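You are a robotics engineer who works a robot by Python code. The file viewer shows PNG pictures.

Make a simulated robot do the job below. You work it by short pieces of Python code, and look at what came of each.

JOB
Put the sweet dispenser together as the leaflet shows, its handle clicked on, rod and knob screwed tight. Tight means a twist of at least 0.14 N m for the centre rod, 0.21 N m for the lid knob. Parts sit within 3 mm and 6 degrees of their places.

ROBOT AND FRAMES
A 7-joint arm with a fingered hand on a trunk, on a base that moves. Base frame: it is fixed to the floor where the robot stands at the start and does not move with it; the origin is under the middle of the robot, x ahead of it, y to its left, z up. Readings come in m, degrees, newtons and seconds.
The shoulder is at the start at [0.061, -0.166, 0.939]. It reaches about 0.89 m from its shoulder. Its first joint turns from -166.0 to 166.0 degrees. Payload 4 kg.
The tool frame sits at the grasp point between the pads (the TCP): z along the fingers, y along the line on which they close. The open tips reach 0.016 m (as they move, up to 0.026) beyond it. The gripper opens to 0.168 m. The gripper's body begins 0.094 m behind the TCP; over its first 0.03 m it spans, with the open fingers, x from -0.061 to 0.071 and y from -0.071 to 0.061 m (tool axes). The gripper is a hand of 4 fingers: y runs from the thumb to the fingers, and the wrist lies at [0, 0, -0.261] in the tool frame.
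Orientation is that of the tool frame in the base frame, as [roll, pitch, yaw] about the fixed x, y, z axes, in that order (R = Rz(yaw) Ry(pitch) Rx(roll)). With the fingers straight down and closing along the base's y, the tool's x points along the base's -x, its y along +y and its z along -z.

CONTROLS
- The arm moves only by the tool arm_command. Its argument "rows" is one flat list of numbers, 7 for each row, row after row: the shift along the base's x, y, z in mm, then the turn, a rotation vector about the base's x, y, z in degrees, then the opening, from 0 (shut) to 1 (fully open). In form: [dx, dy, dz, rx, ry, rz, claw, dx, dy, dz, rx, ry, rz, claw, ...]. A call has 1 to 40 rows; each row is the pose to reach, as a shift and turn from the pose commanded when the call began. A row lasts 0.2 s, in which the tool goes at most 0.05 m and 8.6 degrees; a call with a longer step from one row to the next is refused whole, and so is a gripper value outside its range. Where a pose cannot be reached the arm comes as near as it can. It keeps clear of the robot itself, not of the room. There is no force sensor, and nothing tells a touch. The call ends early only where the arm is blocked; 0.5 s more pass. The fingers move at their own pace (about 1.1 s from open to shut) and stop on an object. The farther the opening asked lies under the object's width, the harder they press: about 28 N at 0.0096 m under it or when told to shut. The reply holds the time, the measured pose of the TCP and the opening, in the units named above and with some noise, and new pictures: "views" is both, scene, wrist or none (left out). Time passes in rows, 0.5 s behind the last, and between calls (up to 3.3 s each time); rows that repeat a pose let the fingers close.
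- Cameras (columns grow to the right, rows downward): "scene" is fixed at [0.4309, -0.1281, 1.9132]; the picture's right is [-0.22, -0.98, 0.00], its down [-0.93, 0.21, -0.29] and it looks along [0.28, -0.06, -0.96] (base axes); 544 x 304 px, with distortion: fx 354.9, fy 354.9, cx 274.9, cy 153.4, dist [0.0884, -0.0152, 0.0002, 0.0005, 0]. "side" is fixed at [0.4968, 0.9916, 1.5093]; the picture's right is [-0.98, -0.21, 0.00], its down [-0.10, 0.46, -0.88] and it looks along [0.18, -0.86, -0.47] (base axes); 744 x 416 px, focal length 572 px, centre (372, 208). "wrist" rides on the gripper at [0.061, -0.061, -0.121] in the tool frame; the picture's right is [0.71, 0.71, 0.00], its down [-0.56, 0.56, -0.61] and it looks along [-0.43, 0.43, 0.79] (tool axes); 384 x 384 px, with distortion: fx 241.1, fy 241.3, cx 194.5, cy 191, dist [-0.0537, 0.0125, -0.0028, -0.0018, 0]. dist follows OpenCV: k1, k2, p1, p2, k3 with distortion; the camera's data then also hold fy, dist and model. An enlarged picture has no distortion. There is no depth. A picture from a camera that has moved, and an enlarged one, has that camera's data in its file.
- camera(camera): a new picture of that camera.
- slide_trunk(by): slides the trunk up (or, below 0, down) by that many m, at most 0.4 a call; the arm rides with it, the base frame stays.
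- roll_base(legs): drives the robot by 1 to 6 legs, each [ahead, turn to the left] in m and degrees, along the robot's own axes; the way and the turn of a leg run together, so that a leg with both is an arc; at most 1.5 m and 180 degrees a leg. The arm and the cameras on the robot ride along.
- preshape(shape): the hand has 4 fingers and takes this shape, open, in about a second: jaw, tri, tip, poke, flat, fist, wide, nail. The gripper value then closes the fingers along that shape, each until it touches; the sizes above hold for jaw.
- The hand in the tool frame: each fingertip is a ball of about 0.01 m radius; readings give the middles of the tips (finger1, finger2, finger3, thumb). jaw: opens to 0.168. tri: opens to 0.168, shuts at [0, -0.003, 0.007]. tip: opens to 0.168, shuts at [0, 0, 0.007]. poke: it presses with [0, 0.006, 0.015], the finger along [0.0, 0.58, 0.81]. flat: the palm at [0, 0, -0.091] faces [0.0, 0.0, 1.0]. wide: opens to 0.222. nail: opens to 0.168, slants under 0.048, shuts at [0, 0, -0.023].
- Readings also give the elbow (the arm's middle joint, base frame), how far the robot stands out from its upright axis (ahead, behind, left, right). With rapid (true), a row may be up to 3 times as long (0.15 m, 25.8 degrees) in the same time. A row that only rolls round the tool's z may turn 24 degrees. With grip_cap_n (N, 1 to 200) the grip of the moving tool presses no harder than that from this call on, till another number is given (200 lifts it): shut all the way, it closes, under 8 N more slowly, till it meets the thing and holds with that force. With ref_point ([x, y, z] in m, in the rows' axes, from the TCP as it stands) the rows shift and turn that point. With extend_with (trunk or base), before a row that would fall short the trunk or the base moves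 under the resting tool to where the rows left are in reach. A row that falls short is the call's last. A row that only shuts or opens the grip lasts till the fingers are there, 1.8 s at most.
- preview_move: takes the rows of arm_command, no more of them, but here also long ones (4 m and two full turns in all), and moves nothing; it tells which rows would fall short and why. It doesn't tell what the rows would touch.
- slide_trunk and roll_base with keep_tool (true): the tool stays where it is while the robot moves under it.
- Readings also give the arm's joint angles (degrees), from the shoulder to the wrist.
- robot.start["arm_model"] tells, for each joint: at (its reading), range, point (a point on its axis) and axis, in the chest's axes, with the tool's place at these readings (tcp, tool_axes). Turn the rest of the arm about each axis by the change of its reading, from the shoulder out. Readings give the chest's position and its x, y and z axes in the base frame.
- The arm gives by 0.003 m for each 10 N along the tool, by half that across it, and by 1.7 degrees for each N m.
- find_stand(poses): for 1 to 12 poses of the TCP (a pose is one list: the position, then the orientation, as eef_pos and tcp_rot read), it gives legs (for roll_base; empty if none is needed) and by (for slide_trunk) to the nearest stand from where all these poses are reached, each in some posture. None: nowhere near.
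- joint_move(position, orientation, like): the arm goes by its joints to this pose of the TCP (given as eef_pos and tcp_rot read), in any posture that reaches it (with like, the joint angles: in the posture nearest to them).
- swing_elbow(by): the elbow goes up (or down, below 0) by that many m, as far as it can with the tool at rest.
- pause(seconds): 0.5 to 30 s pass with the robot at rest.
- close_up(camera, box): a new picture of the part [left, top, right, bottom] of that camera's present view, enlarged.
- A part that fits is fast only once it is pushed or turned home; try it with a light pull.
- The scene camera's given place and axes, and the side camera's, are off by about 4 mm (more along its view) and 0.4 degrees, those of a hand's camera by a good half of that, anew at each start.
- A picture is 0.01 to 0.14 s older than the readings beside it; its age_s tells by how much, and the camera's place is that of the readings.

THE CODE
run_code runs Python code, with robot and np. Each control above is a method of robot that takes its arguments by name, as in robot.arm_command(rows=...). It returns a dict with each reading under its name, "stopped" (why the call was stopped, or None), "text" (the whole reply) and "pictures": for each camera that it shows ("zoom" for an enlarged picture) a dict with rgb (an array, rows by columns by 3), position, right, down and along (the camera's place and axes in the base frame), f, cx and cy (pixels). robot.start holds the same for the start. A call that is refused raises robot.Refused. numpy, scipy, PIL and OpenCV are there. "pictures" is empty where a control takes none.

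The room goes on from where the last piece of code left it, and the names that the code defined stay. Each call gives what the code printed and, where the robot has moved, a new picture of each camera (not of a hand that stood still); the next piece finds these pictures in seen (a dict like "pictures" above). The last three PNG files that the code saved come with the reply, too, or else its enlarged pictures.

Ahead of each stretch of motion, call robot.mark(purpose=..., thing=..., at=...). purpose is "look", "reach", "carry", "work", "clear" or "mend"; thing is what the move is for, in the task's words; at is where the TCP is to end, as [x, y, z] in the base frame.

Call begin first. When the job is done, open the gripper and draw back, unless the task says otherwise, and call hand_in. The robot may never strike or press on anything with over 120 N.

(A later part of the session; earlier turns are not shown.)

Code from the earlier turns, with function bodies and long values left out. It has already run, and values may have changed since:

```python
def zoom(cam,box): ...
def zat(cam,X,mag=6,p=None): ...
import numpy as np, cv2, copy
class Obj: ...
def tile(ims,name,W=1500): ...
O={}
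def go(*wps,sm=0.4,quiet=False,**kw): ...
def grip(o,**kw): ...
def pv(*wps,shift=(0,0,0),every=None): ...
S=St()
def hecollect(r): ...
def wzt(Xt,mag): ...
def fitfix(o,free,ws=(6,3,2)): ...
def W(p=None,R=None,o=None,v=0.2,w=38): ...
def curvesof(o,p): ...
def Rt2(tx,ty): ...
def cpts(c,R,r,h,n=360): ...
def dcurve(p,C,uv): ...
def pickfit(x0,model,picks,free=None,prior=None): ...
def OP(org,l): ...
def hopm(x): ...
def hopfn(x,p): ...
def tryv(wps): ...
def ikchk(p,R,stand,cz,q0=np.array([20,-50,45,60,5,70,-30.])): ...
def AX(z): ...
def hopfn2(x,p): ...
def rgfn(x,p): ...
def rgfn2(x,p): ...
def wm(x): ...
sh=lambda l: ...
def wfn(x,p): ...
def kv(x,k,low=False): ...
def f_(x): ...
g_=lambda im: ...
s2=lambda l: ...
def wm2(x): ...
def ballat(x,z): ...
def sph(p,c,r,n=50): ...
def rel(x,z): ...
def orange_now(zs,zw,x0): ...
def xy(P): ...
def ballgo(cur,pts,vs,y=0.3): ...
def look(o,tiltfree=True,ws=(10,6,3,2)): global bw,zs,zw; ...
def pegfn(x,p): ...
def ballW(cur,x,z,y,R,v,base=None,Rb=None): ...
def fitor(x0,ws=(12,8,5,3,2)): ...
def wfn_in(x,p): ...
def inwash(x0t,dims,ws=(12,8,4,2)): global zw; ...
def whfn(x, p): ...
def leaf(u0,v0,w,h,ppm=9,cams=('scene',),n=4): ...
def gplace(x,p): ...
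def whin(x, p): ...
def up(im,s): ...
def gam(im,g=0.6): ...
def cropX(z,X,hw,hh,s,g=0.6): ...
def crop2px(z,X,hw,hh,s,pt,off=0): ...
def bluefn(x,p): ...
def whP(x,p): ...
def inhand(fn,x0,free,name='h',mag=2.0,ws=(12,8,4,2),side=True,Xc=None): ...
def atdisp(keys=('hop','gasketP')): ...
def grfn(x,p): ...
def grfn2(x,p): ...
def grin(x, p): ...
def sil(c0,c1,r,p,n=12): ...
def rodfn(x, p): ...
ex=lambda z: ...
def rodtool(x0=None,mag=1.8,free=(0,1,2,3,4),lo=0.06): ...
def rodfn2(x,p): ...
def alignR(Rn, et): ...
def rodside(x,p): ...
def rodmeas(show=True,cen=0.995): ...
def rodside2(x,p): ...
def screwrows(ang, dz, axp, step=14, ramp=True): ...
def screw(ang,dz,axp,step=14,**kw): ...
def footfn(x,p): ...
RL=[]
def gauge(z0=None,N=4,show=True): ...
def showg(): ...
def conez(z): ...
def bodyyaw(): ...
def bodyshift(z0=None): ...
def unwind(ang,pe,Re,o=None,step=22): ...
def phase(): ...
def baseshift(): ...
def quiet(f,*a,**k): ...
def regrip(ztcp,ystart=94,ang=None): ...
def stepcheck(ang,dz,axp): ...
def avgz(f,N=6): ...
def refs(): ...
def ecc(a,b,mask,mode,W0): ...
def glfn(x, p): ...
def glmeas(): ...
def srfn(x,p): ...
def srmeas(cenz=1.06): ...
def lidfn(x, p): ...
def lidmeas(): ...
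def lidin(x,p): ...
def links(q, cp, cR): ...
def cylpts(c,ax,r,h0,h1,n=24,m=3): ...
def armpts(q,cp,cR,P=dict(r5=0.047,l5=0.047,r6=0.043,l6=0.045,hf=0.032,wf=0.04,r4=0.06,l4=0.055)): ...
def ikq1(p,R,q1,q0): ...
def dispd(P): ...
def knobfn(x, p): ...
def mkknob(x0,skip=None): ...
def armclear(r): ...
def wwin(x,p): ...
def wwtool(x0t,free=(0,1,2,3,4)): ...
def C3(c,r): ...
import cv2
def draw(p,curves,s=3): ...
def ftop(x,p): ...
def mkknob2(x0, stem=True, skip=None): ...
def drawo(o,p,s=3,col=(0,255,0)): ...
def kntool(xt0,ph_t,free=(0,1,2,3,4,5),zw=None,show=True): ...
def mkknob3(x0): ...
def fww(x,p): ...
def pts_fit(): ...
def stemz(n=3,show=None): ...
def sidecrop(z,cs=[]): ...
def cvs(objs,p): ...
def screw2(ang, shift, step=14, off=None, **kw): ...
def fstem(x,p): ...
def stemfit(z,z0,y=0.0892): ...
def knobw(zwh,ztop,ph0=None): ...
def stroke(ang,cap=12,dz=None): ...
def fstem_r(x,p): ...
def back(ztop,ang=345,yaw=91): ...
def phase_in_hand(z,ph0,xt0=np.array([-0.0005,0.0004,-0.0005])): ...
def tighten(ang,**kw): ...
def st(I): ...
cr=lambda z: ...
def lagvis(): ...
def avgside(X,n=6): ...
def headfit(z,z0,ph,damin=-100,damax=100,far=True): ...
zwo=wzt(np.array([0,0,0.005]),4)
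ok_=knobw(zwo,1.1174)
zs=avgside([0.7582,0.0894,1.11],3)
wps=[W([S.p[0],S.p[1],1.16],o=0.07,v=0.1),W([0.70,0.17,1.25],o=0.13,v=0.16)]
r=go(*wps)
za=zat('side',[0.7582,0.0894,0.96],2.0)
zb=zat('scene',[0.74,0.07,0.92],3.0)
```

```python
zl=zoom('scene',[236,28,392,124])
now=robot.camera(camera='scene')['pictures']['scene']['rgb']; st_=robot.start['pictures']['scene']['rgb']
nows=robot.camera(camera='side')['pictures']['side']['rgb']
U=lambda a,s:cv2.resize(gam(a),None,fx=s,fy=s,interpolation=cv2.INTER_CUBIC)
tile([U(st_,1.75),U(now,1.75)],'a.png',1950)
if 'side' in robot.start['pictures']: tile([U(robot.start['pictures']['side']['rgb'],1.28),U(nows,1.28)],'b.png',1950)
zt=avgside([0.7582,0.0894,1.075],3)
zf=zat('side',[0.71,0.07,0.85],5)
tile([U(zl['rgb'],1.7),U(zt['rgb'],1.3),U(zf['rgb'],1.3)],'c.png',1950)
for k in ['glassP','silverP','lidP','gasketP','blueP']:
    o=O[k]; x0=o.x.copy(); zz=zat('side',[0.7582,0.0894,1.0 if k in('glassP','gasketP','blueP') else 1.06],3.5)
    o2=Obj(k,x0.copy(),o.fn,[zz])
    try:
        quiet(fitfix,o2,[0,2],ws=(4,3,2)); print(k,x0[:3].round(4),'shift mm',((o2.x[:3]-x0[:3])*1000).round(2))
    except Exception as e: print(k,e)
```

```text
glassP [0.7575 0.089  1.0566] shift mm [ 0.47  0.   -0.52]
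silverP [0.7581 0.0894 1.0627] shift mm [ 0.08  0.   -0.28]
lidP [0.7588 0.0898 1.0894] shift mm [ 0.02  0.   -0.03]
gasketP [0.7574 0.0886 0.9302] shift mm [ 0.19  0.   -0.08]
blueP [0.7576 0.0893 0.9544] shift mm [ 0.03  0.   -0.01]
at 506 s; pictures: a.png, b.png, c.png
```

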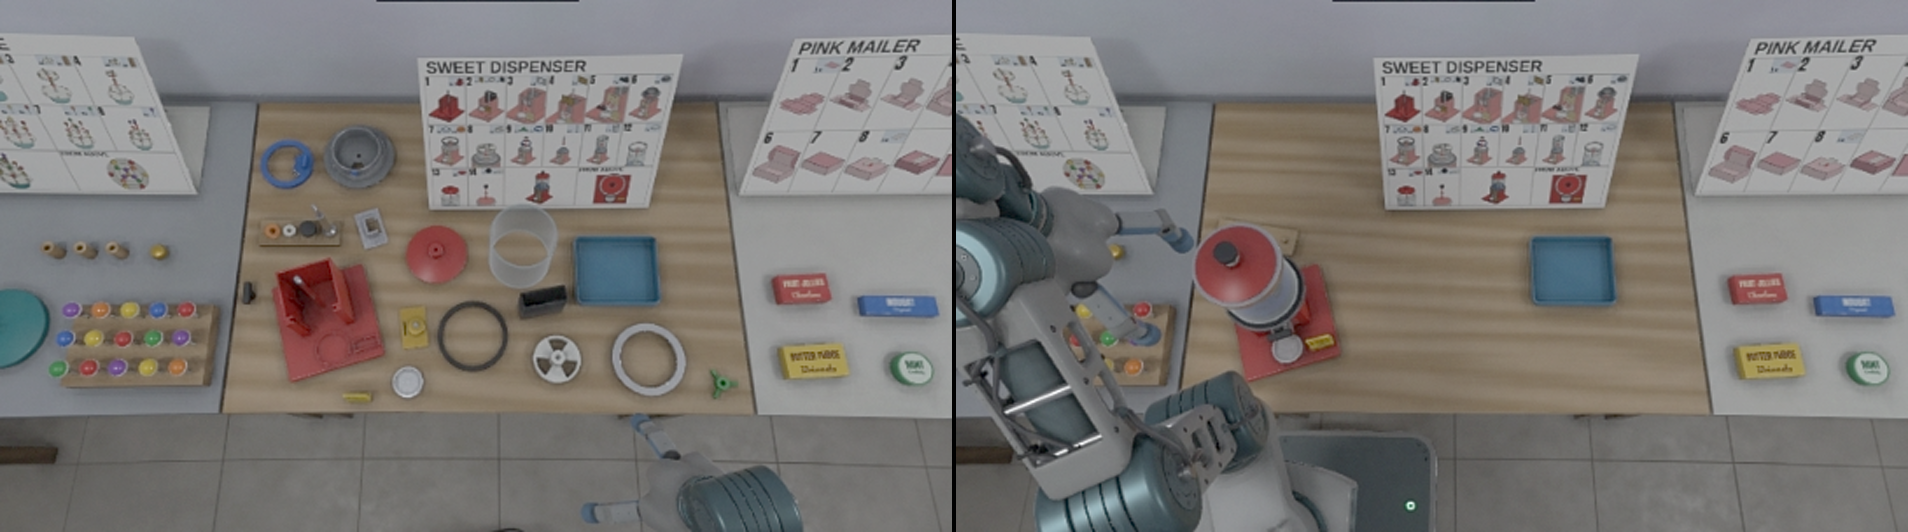

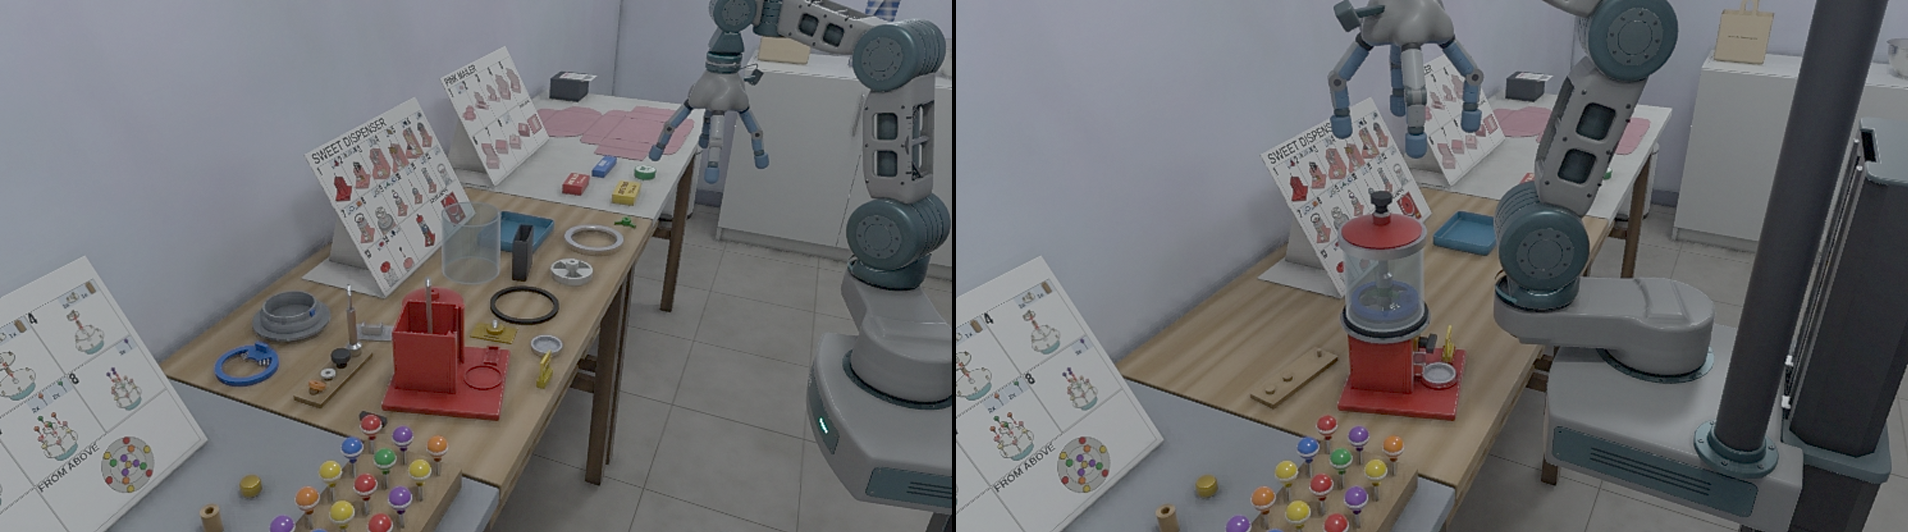

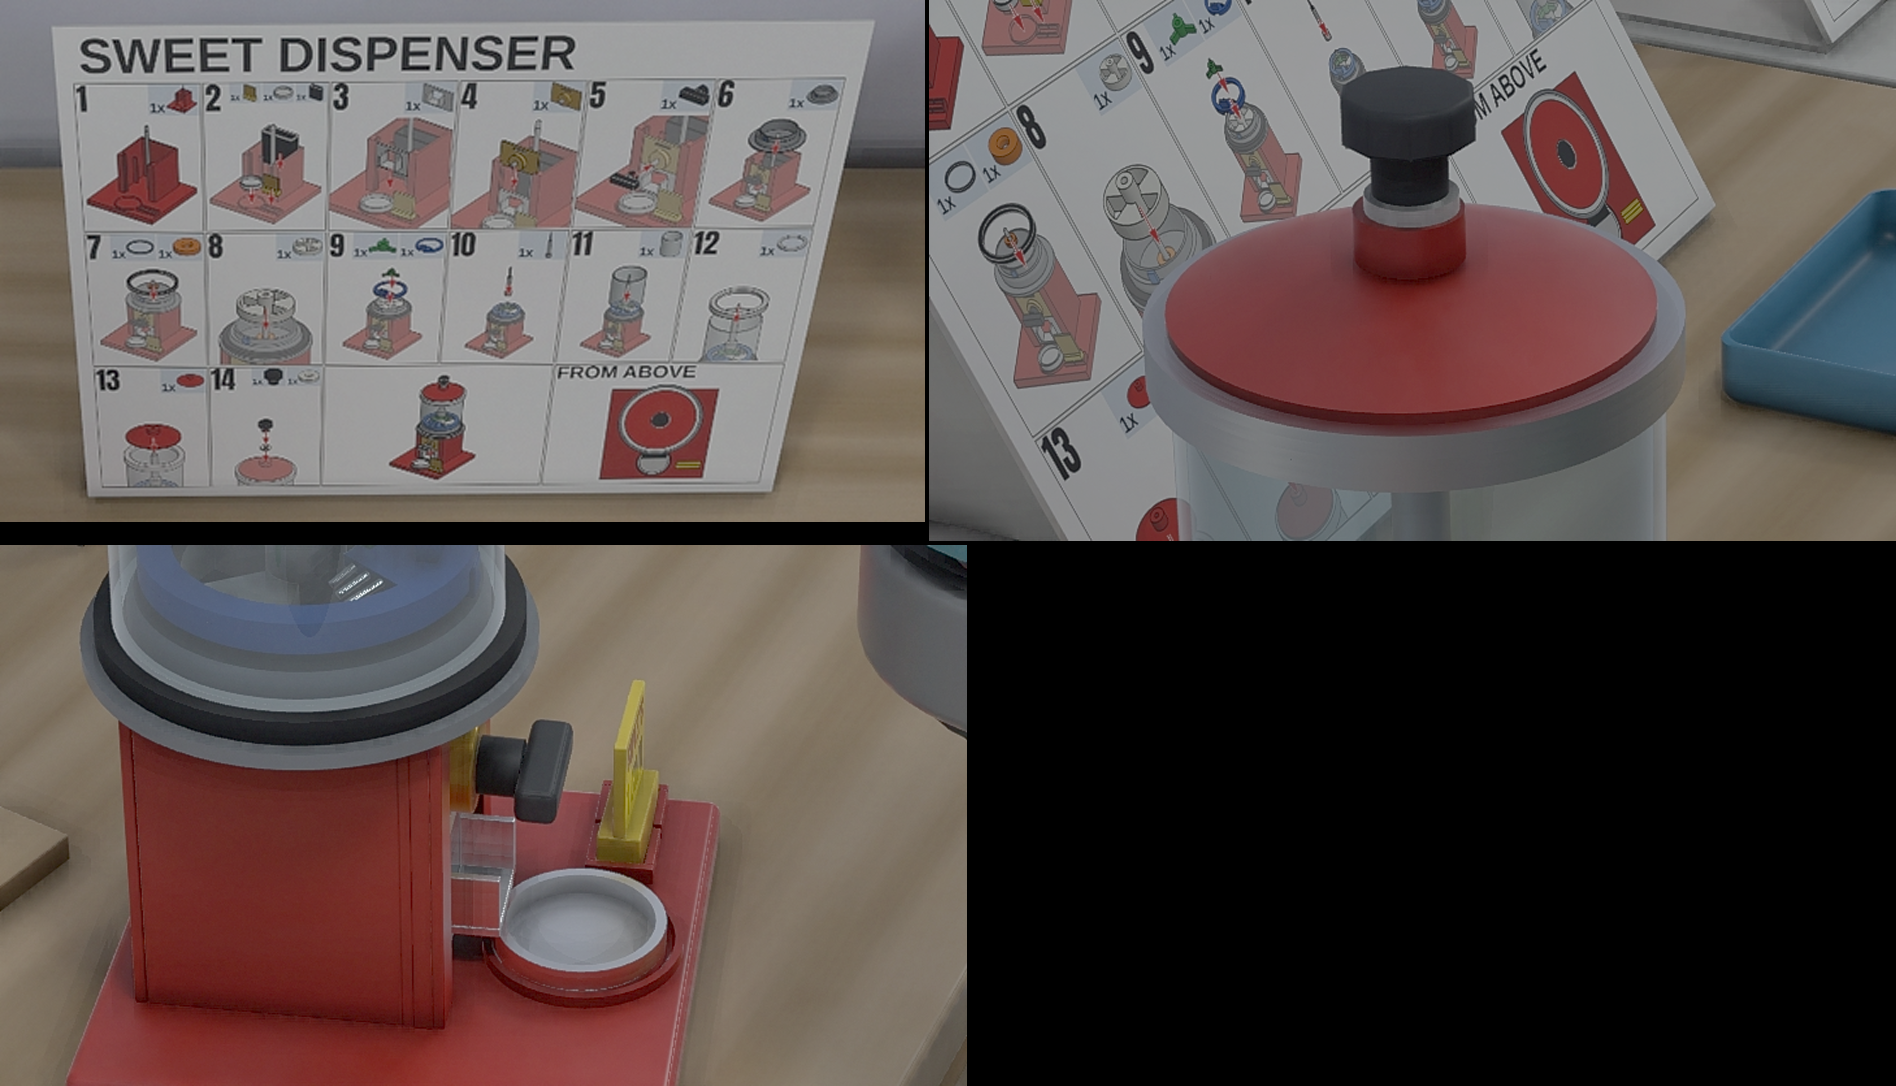

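Request:
hand_in()

```text
Handed in.
```

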